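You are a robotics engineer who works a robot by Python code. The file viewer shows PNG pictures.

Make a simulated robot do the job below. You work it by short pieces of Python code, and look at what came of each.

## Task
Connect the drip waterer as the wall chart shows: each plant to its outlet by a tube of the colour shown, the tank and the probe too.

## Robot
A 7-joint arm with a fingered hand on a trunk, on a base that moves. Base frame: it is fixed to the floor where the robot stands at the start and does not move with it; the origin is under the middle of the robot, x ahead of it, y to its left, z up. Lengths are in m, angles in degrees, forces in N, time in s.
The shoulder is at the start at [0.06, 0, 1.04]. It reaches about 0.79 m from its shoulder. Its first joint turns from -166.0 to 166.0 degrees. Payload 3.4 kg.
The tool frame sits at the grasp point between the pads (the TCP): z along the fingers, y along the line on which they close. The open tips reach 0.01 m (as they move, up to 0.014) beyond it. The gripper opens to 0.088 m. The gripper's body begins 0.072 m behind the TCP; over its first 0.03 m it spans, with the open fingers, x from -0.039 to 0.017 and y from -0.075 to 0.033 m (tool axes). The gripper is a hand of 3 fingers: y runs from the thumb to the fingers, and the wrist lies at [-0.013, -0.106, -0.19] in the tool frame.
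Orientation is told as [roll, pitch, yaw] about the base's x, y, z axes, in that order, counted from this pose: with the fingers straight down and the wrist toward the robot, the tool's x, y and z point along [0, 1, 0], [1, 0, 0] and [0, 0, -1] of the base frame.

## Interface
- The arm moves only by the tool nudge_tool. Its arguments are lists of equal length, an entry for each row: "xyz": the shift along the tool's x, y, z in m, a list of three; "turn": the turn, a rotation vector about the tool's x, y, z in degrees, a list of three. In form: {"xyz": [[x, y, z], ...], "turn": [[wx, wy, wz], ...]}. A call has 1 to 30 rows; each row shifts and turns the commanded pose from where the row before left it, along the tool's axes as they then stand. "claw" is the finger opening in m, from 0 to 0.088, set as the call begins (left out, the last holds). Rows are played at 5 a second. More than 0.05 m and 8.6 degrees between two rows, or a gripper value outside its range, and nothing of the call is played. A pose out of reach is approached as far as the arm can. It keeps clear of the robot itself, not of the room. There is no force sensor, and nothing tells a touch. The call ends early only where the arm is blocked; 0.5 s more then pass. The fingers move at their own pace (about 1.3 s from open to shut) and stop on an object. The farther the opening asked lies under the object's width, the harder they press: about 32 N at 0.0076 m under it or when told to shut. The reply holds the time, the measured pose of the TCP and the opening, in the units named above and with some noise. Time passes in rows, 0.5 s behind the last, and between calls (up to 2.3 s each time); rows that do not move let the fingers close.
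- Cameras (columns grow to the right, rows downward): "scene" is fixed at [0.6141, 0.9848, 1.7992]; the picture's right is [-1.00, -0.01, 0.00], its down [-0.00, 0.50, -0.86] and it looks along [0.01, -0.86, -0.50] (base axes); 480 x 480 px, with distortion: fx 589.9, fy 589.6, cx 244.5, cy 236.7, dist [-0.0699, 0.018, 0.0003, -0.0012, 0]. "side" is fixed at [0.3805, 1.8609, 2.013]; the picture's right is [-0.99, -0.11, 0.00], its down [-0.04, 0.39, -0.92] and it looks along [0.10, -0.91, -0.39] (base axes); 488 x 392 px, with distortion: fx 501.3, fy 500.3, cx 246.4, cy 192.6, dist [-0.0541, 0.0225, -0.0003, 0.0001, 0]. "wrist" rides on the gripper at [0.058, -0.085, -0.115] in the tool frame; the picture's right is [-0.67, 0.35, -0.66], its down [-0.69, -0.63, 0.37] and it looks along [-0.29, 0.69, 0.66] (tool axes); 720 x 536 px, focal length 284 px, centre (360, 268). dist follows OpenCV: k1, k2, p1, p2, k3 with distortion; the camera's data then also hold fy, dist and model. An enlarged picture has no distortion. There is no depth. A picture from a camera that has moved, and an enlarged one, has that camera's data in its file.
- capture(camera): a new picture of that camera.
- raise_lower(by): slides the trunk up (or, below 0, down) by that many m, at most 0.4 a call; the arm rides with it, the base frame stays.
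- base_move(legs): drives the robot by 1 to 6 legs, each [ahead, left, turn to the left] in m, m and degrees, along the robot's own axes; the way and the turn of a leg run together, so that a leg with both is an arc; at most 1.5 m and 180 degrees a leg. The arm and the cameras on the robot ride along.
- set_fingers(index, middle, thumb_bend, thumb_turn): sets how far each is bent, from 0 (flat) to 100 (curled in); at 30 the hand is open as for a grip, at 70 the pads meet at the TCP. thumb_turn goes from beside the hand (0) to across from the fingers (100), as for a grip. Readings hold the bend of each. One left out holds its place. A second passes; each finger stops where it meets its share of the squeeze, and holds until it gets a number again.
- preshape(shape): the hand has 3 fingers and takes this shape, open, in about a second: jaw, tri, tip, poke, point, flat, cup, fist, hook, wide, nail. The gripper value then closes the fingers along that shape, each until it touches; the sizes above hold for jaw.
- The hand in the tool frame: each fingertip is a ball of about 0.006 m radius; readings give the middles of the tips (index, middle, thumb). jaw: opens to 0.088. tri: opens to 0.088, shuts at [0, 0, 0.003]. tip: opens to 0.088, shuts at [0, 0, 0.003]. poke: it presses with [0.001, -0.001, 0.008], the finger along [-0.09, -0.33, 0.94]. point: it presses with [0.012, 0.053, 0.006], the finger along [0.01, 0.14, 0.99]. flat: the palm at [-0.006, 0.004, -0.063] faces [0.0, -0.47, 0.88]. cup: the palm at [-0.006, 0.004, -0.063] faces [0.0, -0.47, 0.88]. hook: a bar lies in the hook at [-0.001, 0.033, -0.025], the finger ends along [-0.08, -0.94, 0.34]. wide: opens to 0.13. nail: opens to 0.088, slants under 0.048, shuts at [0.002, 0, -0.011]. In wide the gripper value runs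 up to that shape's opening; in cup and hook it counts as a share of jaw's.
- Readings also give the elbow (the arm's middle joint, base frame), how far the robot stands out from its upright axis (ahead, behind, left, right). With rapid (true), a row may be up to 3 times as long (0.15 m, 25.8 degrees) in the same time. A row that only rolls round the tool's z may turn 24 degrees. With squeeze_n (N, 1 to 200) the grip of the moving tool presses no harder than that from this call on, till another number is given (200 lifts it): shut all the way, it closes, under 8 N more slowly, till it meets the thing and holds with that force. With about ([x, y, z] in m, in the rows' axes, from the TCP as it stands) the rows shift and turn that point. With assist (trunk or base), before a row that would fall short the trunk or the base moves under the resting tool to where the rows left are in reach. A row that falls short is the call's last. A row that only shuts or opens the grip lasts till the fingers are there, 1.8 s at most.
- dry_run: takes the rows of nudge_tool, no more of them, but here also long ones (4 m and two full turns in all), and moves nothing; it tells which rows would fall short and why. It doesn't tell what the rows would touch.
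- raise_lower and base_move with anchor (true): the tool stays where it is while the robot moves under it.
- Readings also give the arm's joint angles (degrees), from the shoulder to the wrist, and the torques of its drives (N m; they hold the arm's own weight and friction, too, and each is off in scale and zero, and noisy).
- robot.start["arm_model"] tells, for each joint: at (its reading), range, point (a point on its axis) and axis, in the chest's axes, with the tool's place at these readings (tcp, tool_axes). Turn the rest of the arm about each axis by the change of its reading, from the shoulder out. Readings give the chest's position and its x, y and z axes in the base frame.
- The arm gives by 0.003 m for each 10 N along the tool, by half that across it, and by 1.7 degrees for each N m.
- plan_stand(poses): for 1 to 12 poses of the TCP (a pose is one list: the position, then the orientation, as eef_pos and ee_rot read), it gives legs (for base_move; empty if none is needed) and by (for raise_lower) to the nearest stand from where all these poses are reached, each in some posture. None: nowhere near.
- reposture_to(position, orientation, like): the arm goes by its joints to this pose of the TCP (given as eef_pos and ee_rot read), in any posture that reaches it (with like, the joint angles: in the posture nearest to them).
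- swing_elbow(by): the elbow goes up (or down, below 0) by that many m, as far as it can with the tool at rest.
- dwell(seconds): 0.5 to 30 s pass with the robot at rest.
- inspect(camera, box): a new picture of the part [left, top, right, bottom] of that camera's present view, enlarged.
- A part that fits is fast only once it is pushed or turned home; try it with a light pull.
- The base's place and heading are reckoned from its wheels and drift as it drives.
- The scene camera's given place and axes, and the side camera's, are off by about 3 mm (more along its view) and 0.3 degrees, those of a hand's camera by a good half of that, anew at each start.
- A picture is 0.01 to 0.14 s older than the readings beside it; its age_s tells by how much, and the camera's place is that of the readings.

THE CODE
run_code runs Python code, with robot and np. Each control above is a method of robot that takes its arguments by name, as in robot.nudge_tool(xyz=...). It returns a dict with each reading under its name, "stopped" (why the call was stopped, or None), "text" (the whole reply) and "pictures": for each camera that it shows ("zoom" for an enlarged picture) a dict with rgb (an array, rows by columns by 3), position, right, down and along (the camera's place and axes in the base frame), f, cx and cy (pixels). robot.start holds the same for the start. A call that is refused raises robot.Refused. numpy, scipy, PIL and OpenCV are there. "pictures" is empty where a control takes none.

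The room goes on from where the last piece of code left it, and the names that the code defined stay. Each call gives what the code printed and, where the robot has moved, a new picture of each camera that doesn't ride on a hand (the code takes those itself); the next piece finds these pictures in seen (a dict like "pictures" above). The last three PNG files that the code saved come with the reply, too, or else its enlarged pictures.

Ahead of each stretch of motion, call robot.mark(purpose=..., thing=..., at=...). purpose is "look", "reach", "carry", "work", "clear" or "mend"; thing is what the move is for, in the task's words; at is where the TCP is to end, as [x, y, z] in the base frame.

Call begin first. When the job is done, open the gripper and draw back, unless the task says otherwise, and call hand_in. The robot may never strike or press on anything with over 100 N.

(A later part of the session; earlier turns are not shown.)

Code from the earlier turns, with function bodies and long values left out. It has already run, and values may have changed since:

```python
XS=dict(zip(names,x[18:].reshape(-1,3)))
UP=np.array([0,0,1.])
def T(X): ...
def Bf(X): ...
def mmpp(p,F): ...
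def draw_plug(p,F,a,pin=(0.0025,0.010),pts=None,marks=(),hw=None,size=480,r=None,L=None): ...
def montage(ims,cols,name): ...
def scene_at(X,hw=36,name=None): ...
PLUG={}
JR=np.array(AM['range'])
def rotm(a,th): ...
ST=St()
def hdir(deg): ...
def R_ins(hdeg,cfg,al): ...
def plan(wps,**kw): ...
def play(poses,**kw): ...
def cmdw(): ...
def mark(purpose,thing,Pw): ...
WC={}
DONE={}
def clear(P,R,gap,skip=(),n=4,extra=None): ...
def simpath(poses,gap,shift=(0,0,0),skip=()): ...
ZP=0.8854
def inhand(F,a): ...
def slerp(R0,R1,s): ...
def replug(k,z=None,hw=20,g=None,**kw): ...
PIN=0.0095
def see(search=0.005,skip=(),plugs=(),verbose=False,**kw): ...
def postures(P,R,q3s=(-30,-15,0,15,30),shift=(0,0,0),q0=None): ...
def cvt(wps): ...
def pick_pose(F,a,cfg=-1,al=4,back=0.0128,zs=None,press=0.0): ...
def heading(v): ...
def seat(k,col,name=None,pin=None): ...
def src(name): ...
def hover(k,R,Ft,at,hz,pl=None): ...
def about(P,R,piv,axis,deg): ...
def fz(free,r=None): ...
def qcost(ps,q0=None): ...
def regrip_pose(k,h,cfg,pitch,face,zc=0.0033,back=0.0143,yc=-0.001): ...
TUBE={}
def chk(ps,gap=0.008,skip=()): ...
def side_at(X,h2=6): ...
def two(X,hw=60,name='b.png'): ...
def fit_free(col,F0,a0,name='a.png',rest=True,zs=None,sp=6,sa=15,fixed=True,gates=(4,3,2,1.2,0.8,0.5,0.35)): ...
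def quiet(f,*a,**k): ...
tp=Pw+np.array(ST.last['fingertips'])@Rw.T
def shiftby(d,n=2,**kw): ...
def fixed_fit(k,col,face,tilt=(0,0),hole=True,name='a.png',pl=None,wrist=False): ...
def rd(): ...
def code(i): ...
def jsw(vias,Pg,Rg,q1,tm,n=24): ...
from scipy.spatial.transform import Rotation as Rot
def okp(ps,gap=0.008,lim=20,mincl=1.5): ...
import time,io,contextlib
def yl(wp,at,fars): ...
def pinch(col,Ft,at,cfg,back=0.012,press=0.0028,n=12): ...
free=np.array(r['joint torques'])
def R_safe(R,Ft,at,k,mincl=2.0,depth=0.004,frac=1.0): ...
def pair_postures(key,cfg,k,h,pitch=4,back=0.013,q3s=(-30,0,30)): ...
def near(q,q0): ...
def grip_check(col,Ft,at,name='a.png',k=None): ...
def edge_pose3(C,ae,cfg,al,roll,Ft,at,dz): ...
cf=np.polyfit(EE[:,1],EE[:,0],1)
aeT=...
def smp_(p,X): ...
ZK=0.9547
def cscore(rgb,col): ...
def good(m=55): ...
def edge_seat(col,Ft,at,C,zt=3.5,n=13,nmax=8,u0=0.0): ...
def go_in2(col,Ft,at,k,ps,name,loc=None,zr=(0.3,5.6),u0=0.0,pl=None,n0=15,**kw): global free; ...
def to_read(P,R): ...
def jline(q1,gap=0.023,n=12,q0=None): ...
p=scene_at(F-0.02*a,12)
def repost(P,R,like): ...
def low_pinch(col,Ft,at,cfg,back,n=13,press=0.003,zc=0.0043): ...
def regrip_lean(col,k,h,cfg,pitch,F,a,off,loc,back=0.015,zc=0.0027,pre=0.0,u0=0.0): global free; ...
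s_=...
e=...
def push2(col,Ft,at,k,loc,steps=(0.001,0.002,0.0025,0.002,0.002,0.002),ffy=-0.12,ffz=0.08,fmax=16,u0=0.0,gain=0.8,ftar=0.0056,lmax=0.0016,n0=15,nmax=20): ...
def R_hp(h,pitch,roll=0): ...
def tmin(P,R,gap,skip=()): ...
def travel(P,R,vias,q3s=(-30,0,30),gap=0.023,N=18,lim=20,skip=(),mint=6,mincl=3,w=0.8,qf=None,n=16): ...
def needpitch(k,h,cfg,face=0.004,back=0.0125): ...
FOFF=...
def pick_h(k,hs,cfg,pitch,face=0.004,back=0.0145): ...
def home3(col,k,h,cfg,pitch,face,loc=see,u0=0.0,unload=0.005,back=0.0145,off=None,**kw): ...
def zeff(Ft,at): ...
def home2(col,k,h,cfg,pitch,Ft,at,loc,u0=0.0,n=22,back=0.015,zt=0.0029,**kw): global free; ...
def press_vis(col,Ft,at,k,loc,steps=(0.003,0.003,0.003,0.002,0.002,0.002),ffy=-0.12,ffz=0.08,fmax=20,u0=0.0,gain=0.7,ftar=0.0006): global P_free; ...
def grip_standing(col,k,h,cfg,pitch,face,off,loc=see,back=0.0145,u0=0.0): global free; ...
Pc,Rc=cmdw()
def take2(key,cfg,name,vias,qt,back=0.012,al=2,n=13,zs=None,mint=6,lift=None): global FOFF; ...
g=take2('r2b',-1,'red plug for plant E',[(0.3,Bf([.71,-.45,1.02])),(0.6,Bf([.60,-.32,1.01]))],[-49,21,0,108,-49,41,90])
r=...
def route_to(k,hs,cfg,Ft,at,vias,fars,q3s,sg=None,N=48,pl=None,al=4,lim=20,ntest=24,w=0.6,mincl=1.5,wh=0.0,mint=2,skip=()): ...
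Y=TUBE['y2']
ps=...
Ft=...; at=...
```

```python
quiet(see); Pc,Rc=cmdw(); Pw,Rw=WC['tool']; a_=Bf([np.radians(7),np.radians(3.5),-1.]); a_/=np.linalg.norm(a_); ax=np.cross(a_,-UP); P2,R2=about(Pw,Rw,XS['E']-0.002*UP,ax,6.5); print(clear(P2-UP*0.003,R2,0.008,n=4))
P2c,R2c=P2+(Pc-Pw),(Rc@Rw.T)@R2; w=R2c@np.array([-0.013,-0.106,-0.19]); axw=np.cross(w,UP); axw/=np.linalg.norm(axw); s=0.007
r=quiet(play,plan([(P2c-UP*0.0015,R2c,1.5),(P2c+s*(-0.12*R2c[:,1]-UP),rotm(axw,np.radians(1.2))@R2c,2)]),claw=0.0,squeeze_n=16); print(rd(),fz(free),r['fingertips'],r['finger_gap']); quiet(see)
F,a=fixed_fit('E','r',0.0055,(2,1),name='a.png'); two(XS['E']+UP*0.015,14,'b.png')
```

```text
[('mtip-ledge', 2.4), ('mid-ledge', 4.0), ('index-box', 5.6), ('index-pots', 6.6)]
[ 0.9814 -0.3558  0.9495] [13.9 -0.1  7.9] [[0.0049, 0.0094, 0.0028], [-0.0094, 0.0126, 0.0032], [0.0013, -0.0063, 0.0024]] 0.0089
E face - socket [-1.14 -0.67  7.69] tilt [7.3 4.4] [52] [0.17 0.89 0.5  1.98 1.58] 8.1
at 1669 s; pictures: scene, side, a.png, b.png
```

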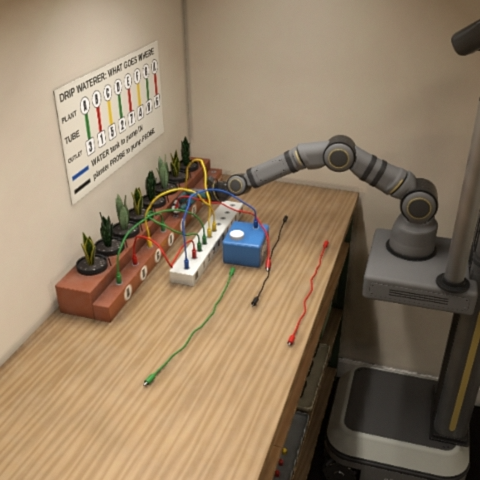

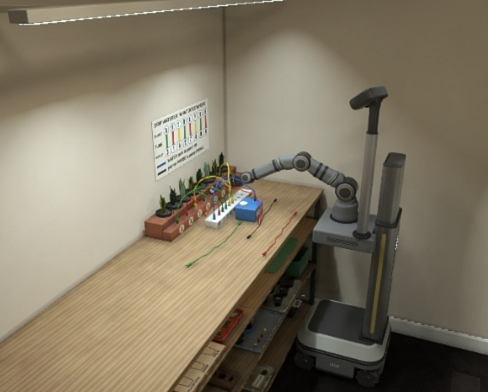

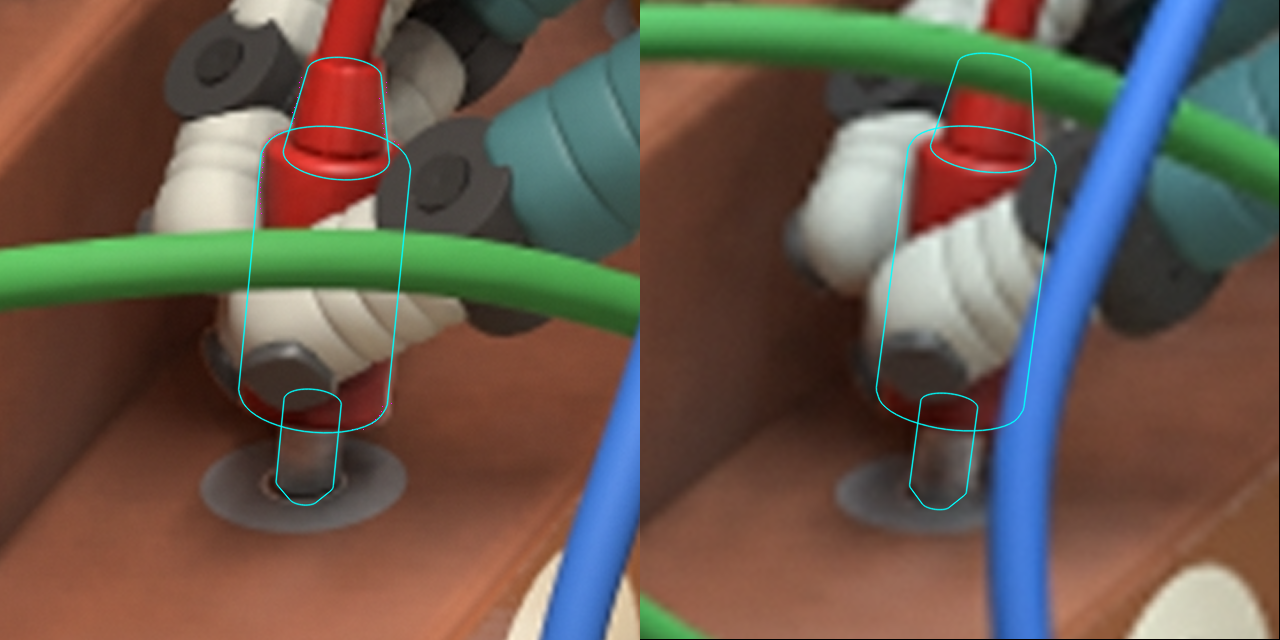

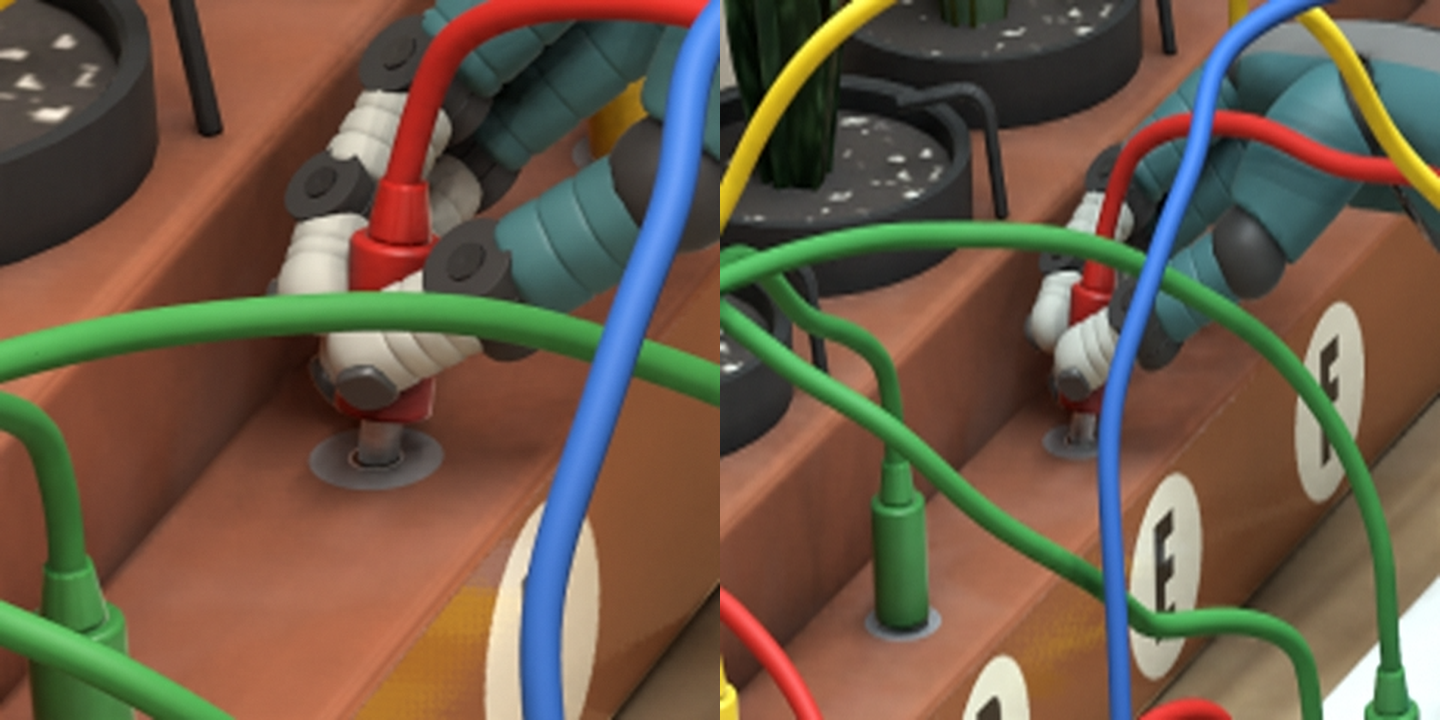

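```python
for n in ['take2','route_to','travel','go_in2','home3','finish','edge_pose3','edge_seat','see','regrip_lean','fixed_fit']:
    print(src(n)); print('-----')
```

```text
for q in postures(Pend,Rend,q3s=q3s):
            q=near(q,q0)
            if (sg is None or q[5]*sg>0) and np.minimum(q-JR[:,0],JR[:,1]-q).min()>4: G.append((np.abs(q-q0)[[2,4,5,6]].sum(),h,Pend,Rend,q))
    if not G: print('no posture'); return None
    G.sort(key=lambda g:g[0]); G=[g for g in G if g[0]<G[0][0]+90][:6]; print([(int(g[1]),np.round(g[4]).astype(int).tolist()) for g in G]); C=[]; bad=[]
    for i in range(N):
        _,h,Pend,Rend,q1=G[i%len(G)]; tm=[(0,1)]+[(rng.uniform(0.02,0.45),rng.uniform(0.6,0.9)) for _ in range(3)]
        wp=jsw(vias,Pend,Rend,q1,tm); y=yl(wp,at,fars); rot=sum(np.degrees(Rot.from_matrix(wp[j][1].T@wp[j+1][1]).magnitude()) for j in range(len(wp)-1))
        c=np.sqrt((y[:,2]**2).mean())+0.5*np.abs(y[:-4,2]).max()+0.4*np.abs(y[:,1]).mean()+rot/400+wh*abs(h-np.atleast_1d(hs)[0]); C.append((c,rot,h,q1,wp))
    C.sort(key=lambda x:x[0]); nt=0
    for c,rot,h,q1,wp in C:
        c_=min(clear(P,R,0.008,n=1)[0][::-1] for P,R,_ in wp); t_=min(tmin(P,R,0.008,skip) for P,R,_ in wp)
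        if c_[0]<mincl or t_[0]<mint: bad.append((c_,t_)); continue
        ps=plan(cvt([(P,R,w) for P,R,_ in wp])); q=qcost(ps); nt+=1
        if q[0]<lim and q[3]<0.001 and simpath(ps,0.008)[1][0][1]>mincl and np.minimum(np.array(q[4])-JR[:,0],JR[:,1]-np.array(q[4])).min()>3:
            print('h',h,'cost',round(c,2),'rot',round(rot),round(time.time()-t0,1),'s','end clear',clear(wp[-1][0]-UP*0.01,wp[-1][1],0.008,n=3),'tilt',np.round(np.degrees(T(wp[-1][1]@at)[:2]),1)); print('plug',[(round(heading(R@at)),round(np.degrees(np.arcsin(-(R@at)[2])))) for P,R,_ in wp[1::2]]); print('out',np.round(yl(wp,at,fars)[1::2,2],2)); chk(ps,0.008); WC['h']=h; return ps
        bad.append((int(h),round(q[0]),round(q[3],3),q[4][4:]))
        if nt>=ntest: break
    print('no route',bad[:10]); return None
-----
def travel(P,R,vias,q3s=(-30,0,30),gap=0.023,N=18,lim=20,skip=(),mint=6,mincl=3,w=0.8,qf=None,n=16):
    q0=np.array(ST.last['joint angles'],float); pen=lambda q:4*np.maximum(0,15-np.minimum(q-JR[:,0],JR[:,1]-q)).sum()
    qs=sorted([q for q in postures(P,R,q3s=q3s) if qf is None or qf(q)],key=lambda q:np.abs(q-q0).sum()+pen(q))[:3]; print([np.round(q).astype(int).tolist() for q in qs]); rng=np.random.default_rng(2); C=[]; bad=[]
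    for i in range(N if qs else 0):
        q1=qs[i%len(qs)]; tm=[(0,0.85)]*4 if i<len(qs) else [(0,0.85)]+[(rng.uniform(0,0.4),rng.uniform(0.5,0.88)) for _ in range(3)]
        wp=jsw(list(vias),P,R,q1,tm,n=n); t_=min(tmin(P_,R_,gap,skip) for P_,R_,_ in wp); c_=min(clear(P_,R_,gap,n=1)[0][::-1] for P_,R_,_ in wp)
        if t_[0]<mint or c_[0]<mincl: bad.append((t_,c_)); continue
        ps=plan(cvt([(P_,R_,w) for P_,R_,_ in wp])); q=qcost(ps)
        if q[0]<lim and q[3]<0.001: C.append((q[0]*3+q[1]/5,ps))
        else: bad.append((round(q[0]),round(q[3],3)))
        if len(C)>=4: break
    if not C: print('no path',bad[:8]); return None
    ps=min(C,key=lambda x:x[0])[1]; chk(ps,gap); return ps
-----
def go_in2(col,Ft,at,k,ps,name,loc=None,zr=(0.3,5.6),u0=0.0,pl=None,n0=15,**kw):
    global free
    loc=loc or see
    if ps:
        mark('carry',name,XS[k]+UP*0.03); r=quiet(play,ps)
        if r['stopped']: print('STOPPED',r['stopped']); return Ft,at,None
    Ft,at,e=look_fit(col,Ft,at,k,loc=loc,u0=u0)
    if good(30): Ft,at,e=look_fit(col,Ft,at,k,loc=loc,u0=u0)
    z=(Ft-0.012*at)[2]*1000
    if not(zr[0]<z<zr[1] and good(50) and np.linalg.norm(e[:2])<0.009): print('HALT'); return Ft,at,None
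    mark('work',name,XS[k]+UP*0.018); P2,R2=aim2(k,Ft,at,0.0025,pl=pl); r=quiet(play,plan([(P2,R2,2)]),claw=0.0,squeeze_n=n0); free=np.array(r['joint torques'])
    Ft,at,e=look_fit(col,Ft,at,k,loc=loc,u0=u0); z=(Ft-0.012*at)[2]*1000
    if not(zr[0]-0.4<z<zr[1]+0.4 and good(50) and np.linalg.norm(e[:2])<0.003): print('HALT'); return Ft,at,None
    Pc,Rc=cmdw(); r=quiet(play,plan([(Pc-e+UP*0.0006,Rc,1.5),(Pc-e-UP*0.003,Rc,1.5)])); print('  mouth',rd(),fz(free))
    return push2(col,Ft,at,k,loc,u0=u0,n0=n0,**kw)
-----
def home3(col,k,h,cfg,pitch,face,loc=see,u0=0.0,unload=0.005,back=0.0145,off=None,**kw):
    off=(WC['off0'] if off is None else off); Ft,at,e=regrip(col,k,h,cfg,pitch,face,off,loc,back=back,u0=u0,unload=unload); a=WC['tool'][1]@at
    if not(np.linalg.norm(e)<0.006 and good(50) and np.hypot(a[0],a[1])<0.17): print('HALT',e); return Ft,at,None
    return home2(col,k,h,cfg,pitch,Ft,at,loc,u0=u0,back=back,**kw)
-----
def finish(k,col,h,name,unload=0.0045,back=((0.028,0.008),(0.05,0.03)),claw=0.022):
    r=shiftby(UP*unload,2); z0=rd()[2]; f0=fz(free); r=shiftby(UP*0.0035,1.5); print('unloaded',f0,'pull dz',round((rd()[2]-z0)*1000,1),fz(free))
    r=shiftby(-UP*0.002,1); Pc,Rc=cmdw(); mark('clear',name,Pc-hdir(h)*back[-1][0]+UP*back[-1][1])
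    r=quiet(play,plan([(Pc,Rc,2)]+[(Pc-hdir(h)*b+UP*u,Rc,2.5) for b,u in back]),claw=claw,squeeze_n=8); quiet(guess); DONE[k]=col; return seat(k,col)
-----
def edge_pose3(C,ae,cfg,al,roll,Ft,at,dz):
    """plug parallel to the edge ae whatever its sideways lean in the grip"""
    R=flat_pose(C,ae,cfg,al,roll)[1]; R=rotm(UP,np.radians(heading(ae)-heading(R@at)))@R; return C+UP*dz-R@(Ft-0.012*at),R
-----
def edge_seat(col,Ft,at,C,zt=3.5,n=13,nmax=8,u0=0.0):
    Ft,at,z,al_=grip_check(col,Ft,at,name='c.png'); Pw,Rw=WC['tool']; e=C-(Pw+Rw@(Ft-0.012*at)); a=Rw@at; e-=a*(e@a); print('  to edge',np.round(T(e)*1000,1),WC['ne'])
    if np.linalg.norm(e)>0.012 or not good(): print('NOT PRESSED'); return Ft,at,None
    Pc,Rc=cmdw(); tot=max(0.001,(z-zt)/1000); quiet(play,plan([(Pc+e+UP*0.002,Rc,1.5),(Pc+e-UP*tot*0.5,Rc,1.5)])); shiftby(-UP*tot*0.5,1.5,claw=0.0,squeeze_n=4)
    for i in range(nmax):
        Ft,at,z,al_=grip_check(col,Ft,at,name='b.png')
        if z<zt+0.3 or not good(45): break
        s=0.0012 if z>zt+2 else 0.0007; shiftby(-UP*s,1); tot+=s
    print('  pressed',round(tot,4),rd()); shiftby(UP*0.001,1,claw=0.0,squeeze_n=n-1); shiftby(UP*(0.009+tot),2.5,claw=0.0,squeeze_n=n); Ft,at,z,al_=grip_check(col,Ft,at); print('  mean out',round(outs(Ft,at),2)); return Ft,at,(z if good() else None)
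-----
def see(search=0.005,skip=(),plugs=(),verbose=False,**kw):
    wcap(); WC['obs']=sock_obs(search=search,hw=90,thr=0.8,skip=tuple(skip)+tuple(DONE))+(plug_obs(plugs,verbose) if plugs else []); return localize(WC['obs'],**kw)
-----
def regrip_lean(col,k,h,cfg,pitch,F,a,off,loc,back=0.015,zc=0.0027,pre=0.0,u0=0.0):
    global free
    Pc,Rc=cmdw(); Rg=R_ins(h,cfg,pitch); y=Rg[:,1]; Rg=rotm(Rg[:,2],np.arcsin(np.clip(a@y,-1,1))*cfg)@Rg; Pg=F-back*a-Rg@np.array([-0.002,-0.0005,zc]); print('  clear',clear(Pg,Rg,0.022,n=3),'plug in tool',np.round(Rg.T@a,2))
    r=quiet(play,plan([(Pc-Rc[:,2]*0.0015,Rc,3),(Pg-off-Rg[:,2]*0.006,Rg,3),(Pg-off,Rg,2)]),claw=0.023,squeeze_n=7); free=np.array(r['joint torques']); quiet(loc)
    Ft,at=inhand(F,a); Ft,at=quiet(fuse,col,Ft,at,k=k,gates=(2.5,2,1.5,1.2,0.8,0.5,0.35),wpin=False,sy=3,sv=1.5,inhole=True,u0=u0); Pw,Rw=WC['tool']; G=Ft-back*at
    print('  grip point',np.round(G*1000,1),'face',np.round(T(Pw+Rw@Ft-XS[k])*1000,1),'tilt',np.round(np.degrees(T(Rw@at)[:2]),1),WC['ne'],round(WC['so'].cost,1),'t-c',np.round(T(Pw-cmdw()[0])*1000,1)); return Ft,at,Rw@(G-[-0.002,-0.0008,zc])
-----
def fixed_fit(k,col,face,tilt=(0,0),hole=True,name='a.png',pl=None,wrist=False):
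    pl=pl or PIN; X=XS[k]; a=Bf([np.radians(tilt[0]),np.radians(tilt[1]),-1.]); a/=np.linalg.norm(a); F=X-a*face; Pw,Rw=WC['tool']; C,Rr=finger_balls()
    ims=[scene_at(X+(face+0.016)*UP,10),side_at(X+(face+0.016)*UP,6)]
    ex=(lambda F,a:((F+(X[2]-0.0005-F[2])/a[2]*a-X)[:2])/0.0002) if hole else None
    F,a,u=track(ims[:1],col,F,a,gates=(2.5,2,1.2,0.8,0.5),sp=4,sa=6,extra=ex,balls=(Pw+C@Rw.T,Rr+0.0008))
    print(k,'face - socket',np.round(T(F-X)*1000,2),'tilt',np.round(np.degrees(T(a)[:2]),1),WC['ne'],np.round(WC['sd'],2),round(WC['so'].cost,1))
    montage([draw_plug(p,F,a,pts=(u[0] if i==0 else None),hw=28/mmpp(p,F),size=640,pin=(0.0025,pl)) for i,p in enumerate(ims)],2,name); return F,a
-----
at 1669 s; pictures: none, as the robot has not moved
```

```python
from PIL import Image
a=robot.capture(camera='scene'); b=robot.capture(camera='wrist')
Image.fromarray(a['pictures']['scene']['rgb']).resize((960,960),Image.LANCZOS).save('s0.png')
Image.fromarray(b['pictures']['wrist']['rgb']).resize((1440,1072),Image.LANCZOS).save('w0.png')
print(b['text'][:1500])
import time
```

```text
taken
at 1669 s; pictures: s0.png, w0.png
```

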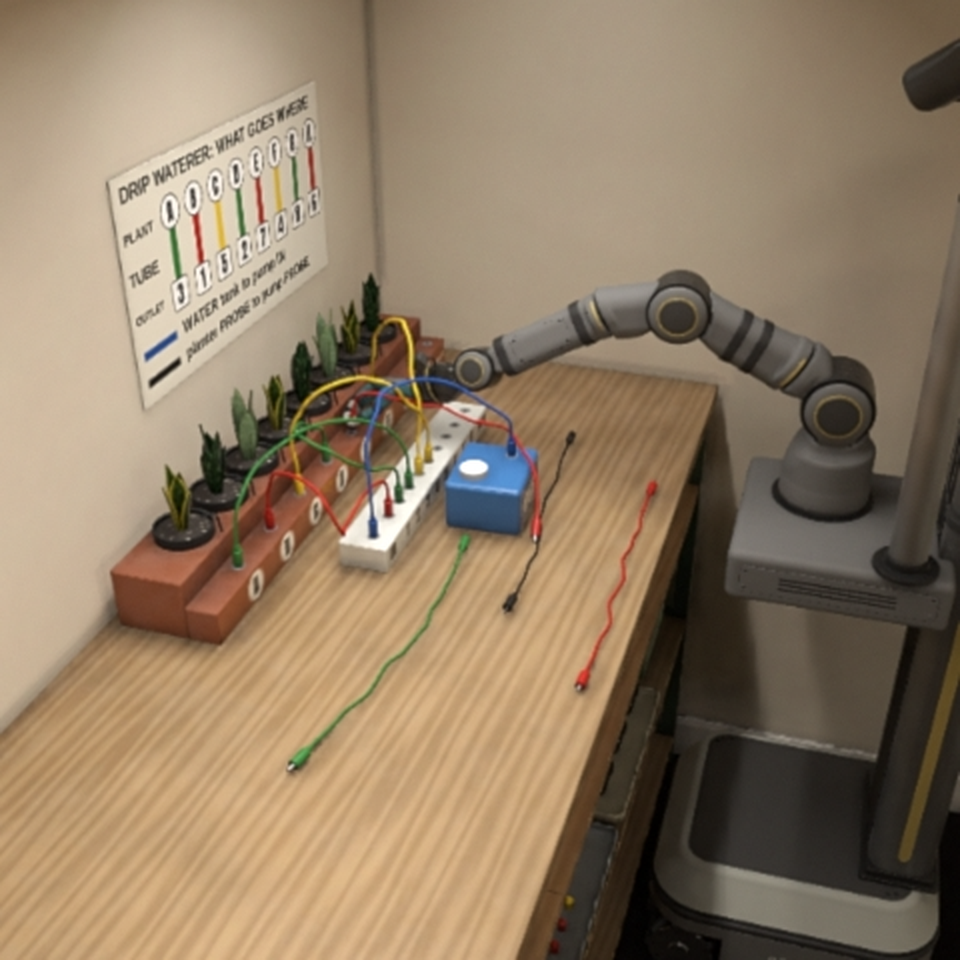

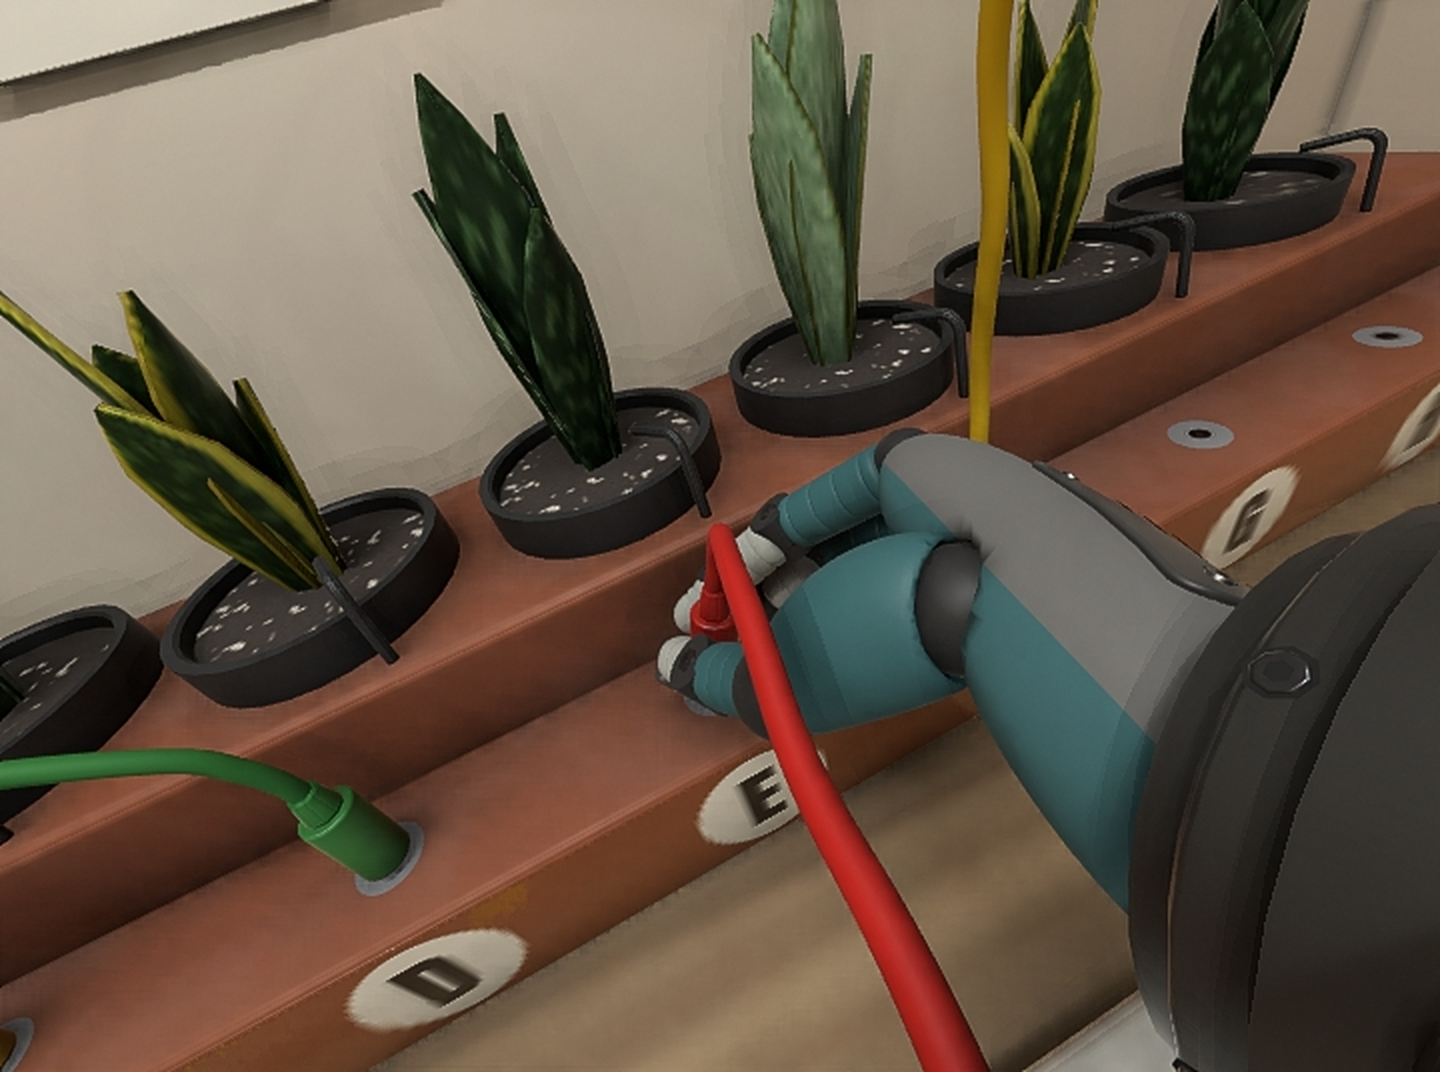

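```python
quiet(see); Pw,Rw=WC['tool']; print(T(Pw),rd(),fz(free),ST.last['joint angles'])
X=XS['E']
def crop(p,X,hw_mm,size=600):
    return draw_plug(p,X,-UP,pts=None,hw=hw_mm/mmpp(p,X),size=size,pin=(0.0025,PIN))
z1=scene_at(X+0.02*UP,8); z2=side_at(X+0.02*UP,6); z3=robot.inspect(camera='wrist',box=[310,245,420,370])['pictures']['zoom']
montage([np.array(Image.fromarray(z['rgb']).resize((600,600))) for z in (z1,z2,z3)],3,'a.png')
for n in ['take2','push2','home2','press_vis','regrip','look_fit','aim2','R_ins','grip_check']:
    print(src(n)); print('-----')
```

```text
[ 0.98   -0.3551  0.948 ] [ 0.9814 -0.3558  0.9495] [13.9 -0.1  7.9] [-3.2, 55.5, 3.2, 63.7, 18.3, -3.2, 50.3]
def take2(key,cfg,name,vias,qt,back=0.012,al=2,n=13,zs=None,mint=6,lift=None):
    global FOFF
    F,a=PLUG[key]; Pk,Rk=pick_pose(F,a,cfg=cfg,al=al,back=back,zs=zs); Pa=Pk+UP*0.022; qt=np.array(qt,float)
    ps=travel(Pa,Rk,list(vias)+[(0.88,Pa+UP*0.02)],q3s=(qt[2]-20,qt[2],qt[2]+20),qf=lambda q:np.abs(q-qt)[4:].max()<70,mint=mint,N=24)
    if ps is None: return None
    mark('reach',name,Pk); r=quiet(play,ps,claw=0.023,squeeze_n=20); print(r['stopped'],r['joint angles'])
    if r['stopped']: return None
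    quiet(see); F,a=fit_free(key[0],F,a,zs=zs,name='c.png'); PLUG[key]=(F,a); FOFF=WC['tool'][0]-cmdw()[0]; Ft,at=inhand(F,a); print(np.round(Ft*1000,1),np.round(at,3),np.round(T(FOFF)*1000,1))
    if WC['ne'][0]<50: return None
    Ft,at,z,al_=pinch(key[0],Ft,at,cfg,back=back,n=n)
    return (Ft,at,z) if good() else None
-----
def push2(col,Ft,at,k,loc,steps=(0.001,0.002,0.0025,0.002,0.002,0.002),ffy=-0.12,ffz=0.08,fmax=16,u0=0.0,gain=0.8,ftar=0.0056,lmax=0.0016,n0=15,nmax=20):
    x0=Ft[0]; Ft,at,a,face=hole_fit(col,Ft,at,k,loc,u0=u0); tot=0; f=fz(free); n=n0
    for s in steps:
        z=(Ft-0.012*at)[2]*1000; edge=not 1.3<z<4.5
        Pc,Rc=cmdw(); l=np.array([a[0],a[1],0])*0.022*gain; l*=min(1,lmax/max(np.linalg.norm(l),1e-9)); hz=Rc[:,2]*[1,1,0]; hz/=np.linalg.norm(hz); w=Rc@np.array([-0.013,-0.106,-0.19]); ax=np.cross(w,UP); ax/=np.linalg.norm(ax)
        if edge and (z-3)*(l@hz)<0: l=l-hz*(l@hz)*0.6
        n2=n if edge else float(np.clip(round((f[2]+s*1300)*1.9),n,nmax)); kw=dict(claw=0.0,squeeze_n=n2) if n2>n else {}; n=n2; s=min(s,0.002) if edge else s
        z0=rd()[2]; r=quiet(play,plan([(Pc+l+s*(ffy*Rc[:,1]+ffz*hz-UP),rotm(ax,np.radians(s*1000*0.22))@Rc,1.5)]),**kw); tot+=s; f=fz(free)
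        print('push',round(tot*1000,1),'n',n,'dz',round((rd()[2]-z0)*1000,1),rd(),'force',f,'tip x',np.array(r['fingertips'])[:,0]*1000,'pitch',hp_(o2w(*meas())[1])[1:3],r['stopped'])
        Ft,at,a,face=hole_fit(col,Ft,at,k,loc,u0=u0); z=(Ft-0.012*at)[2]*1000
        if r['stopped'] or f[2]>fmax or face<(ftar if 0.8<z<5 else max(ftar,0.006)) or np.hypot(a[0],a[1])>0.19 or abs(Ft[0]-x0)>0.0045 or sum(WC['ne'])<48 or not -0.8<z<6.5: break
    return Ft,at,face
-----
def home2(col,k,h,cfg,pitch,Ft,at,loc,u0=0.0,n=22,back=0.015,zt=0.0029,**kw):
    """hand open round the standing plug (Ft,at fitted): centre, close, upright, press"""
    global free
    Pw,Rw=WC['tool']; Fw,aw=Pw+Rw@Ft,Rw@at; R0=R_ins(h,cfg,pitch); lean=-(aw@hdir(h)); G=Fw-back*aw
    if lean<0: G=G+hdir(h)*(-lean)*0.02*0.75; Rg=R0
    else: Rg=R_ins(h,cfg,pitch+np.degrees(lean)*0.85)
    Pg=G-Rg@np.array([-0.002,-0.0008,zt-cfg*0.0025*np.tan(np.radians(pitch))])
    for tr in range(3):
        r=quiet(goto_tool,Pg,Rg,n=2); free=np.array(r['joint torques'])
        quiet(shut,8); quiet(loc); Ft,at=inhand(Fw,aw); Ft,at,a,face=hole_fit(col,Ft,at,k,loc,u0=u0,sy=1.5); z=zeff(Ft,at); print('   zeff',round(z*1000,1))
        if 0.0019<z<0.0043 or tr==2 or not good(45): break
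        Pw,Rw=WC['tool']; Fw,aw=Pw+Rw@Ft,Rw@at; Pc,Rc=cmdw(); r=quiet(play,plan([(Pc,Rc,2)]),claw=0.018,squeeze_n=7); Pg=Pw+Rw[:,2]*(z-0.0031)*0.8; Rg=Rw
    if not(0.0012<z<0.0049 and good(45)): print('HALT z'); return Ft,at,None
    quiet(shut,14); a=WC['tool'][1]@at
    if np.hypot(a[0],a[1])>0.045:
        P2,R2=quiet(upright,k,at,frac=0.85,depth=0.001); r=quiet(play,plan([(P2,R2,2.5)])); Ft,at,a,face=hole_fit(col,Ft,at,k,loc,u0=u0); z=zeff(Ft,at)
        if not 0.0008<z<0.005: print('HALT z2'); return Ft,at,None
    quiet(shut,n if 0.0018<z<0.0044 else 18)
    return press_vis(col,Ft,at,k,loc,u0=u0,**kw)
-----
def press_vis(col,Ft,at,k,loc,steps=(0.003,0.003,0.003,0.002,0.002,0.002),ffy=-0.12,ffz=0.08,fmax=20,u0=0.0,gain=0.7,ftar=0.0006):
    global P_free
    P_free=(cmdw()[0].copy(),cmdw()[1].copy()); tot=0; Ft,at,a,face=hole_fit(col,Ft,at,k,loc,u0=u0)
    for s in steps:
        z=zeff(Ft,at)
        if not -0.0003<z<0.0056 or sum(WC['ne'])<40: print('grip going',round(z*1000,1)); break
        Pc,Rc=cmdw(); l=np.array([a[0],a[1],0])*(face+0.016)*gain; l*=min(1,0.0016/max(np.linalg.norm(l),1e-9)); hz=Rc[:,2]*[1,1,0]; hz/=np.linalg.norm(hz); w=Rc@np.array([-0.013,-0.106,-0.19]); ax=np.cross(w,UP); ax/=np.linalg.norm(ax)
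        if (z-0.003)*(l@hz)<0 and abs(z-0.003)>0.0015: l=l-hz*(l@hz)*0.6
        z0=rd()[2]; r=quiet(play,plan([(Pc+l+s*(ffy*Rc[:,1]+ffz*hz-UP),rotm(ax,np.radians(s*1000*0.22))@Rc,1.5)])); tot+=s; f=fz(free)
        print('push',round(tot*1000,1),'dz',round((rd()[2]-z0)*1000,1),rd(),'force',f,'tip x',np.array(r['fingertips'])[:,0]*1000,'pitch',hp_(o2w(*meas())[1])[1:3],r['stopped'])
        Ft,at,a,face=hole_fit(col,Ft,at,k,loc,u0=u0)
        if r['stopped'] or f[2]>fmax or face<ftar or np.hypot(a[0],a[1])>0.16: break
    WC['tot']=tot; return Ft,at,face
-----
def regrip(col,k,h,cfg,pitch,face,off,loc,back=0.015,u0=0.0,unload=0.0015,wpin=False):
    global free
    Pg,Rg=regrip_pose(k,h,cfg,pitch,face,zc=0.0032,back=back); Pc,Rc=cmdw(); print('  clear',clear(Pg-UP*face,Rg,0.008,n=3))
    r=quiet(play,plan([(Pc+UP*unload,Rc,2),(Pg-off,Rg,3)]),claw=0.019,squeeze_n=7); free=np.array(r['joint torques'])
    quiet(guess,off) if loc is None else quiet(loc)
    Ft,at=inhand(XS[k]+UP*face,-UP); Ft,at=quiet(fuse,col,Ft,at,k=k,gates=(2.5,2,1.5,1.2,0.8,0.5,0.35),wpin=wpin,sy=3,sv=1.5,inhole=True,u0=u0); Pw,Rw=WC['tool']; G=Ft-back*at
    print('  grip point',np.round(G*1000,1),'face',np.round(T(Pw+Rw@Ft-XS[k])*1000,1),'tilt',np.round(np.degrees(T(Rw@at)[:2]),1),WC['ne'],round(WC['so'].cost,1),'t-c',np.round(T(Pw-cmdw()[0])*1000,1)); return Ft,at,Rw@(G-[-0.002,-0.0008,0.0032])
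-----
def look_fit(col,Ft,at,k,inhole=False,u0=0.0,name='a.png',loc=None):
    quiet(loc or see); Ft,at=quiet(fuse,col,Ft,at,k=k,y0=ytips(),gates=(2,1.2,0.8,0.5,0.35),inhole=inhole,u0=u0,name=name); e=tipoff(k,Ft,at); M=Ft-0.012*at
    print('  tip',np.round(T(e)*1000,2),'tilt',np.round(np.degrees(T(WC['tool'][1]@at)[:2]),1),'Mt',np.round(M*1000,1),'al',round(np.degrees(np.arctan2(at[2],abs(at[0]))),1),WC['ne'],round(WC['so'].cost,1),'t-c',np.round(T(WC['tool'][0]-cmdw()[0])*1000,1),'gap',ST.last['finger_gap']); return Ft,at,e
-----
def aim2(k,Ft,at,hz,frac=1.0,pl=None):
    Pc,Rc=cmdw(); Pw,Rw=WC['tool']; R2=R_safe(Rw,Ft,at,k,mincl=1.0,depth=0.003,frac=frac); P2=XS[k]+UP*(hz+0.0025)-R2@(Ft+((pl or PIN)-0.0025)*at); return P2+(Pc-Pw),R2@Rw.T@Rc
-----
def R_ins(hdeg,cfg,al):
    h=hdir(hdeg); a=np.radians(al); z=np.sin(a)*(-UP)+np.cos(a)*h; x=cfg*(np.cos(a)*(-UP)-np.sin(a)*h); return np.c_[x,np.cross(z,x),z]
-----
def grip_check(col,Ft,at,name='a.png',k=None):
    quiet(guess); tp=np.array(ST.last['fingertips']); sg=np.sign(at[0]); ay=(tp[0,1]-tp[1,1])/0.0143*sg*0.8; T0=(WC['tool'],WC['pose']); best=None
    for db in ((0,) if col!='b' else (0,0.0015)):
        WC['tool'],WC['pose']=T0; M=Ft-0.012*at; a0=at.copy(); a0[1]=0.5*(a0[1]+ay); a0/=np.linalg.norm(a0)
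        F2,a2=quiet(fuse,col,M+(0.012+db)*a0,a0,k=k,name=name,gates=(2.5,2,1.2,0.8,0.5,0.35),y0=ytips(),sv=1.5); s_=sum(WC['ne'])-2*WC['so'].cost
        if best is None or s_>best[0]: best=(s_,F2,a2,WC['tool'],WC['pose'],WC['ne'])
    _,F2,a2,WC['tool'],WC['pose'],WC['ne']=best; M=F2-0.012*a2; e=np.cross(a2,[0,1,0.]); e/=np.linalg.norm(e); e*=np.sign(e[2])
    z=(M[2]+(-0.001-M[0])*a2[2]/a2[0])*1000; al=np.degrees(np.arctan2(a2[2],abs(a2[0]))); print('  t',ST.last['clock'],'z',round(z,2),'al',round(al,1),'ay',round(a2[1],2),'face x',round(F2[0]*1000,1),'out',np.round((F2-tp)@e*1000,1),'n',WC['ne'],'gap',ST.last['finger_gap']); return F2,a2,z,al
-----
at 1669 s; pictures: a.png
```

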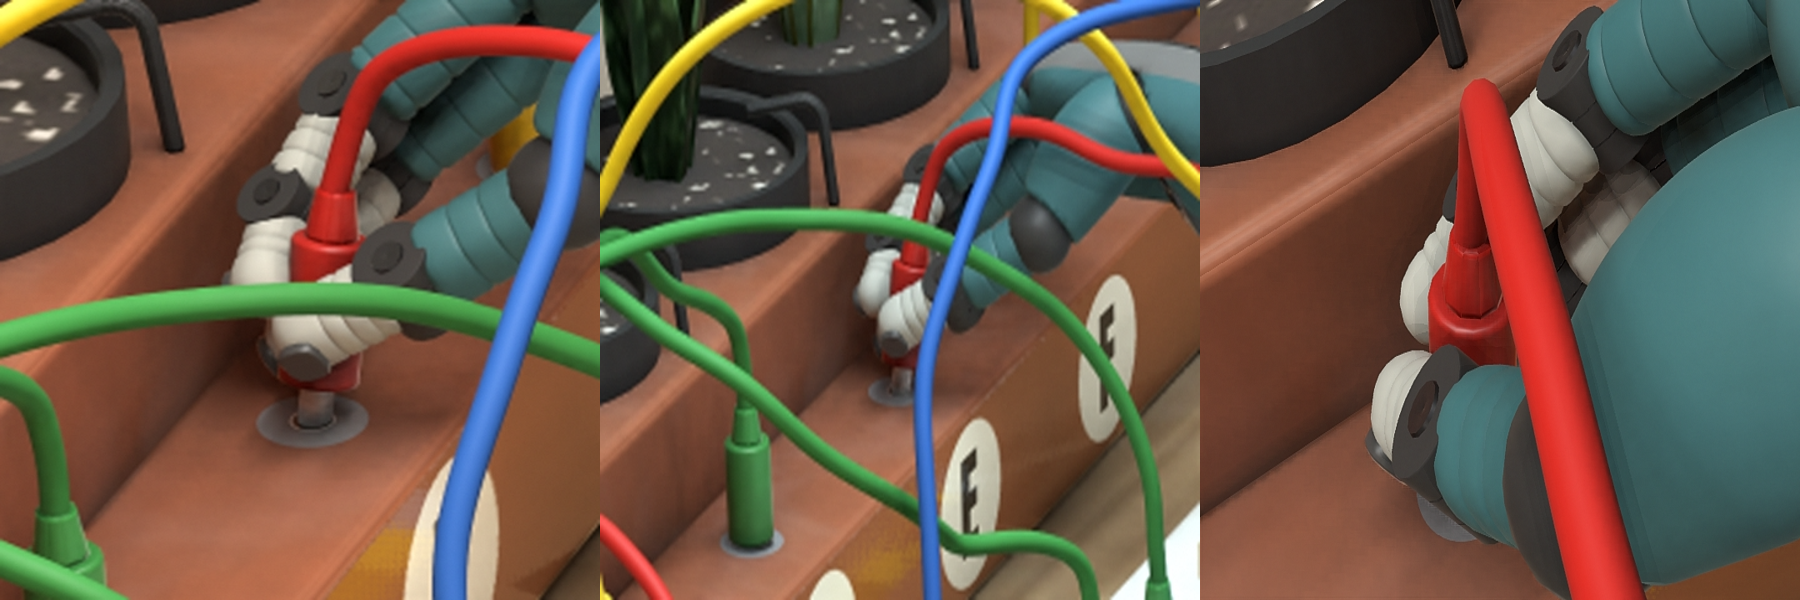

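```python
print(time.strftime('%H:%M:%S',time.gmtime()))
F,a=fixed_fit('E','r',0.0072,tilt=(7,4),name='a.png')
Ft,at=inhand(F,a); print(np.round(Ft*1000,1),np.round(at,3),'zeff',zeff(Ft,at)); tp=np.array(ST.last['fingertips']); print(tp*1000,ST.last['finger_gap'])
e=np.cross(at,[0,1,0.]); e/=np.linalg.norm(e); e*=np.sign(e[2]); print('out',(Ft-tp)@e*1000,'along',(Ft-tp)@at*1000)
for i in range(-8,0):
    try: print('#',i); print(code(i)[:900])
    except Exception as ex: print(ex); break
print(src('hole_fit')); print(src('zeff')); print(src('upright'))
p=robot.inspect(camera='scene',box=[160,170,300,290])['pictures']['zoom']; Image.fromarray(p['rgb']).resize((1120,960)).save('b.png')
```

```text
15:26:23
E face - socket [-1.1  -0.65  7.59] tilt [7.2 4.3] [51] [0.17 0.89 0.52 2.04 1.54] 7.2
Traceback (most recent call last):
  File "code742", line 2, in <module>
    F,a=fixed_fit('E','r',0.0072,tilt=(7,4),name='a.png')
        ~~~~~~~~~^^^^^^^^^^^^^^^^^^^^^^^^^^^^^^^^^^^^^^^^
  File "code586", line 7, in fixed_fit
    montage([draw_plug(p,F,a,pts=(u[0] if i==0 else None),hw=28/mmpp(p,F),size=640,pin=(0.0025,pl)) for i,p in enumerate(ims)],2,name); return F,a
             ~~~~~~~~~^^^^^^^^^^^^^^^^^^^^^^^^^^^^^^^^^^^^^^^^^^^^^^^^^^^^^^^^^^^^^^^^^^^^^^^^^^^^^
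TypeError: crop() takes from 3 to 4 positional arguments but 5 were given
at 1669 s; pictures: 7712_zoom.png, 7714_zoom.png
```

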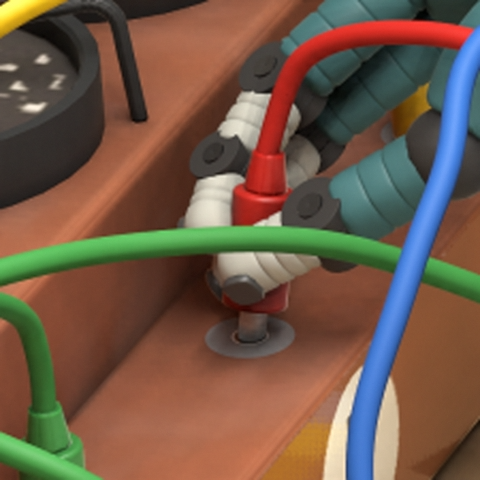

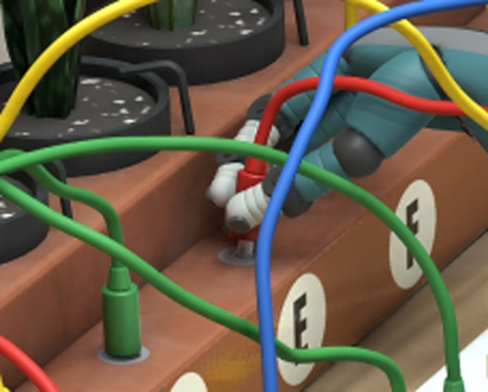

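```python
import ast
last=None
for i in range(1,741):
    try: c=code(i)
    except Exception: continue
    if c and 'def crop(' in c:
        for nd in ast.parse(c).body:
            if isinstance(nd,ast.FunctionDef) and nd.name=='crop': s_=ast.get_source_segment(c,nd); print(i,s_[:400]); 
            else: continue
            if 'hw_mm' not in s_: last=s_
exec(last)
F,a=fixed_fit('E','r',0.0072,tilt=(7,4),name='a.png')
Ft,at=inhand(F,a); print(np.round(Ft*1000,1),np.round(at,3),'zeff',zeff(Ft,at)); tp=np.array(ST.last['fingertips']); print(tp*1000,ST.last['finger_gap'])
e=np.cross(at,[0,1,0.]); e/=np.linalg.norm(e); e*=np.sign(e[2]); print('out',(Ft-tp)@e*1000,'along',(Ft-tp)@at*1000)
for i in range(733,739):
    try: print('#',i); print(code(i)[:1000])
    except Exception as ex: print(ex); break
print(src('hole_fit')); print(src('zeff')); print(src('upright'))
p=robot.inspect(camera='scene',box=[160,170,300,290])['pictures']['zoom']; Image.fromarray(p['rgb']).resize((1120,960)).save('b.png')
```

```text
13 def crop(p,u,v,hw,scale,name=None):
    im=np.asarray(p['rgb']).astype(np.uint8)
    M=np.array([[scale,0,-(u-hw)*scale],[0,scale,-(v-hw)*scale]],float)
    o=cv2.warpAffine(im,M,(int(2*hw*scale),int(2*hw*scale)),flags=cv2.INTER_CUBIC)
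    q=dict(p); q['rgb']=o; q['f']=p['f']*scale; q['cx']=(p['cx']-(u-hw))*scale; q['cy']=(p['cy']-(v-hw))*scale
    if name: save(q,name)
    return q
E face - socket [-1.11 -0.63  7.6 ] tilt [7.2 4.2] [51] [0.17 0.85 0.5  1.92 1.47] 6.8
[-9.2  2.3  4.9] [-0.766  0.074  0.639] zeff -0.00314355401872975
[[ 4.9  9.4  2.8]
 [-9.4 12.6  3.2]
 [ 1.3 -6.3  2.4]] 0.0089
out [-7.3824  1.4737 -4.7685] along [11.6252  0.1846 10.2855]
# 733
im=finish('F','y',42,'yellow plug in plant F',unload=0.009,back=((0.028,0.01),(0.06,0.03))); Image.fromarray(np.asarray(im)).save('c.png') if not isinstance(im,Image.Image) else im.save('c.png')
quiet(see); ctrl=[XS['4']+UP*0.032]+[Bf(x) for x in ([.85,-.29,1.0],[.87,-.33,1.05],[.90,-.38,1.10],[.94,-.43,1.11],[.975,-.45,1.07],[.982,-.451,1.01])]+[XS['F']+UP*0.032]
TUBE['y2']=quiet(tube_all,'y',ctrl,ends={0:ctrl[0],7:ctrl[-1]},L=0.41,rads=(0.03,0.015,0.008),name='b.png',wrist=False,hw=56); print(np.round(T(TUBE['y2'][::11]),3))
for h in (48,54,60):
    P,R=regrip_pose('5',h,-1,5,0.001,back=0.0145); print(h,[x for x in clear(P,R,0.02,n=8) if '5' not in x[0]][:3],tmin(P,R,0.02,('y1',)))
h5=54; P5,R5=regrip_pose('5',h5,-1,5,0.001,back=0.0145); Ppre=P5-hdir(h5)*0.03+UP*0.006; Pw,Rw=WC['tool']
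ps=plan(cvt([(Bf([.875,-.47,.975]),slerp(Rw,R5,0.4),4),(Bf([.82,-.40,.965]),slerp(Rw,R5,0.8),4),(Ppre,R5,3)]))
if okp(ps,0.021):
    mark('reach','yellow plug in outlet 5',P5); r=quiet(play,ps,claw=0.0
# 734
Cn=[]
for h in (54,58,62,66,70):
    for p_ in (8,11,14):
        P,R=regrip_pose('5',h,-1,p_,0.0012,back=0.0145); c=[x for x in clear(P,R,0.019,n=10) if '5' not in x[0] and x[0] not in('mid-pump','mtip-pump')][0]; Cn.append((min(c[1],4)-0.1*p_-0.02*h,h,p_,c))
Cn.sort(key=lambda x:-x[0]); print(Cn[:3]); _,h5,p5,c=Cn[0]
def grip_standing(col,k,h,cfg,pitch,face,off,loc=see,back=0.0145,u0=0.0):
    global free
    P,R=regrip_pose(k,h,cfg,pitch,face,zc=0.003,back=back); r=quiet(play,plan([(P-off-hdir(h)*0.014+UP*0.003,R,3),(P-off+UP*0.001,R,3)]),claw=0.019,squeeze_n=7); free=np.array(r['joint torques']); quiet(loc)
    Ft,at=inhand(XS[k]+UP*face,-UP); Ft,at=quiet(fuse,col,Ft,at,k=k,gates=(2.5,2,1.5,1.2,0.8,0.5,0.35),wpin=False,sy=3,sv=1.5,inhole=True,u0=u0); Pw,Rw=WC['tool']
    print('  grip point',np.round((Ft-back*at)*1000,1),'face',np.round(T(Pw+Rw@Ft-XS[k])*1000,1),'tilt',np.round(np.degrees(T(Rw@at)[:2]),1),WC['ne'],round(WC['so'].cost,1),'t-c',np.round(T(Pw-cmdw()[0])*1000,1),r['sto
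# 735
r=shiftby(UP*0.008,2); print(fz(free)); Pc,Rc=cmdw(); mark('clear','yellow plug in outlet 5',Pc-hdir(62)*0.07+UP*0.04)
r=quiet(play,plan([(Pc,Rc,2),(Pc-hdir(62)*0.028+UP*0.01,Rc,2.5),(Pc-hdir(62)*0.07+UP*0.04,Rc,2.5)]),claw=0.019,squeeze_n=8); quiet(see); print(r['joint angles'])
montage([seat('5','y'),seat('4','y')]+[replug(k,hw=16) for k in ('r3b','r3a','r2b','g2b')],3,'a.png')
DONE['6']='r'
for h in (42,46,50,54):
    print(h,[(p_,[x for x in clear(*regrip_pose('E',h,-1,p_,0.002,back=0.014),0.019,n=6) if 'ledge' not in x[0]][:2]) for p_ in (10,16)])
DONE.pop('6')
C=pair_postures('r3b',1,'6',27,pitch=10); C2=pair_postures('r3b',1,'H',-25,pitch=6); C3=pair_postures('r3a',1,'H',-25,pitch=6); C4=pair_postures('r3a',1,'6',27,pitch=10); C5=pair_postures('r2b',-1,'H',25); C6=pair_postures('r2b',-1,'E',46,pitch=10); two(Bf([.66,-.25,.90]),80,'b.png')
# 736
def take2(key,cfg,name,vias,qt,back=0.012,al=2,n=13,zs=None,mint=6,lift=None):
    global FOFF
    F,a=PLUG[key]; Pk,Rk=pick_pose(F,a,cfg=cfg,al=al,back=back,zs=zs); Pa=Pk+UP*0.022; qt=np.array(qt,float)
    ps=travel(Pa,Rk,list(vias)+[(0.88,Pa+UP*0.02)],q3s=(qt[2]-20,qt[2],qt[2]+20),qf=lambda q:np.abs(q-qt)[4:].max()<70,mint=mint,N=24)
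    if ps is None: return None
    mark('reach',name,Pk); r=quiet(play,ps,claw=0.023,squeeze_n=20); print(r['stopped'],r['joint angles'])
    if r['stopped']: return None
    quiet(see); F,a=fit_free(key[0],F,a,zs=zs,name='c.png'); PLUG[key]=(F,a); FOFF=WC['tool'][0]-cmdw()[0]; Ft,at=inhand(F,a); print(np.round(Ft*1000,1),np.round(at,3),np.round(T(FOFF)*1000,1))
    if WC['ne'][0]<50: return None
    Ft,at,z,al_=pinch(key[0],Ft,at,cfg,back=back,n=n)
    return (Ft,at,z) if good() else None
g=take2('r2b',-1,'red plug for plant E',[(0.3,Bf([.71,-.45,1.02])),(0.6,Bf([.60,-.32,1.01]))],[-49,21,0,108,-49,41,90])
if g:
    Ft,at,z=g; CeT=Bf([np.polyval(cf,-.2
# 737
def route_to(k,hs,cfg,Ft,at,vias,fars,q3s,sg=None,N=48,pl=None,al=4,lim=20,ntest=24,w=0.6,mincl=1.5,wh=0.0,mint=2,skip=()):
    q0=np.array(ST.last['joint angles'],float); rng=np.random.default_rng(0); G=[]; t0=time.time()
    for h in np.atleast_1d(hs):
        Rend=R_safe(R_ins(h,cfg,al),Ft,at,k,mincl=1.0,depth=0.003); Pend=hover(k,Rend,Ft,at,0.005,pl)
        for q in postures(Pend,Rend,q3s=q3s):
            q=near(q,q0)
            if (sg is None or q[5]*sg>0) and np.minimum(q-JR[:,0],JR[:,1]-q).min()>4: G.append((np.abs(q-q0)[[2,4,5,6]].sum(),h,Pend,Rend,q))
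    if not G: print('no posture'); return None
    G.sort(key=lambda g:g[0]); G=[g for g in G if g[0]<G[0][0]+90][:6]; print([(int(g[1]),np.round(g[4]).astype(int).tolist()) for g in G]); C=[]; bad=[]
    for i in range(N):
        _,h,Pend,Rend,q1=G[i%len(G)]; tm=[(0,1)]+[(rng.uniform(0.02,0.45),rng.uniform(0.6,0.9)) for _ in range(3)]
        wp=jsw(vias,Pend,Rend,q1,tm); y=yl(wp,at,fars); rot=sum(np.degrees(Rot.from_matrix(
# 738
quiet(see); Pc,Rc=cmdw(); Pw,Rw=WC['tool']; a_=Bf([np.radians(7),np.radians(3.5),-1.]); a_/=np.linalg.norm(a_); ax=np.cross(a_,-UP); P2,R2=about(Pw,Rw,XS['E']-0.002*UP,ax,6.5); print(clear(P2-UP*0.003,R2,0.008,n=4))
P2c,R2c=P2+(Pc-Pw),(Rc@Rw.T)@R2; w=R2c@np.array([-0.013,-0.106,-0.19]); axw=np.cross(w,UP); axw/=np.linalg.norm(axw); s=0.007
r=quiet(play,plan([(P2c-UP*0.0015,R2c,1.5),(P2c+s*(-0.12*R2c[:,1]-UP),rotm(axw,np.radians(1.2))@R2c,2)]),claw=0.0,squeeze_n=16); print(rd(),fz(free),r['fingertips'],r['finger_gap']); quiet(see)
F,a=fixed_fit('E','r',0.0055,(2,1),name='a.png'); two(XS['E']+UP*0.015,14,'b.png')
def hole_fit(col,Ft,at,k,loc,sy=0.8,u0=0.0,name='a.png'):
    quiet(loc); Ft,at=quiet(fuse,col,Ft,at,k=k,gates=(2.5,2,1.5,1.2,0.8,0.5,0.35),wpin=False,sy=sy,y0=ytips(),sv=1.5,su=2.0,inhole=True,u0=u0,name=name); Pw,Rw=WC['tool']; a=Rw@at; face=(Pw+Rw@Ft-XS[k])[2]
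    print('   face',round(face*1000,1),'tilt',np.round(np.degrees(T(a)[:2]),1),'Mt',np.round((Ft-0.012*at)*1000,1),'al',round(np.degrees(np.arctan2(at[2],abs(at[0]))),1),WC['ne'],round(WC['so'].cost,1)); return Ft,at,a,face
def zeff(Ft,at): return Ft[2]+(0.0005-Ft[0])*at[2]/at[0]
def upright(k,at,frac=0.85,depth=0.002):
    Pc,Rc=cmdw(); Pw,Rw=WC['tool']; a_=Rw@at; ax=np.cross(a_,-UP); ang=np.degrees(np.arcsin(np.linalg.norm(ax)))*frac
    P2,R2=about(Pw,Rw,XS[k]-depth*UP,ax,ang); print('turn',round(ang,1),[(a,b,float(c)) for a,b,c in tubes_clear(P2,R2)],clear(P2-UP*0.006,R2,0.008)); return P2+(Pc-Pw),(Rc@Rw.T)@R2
at 1669 s; pictures: a.png, b.png
```

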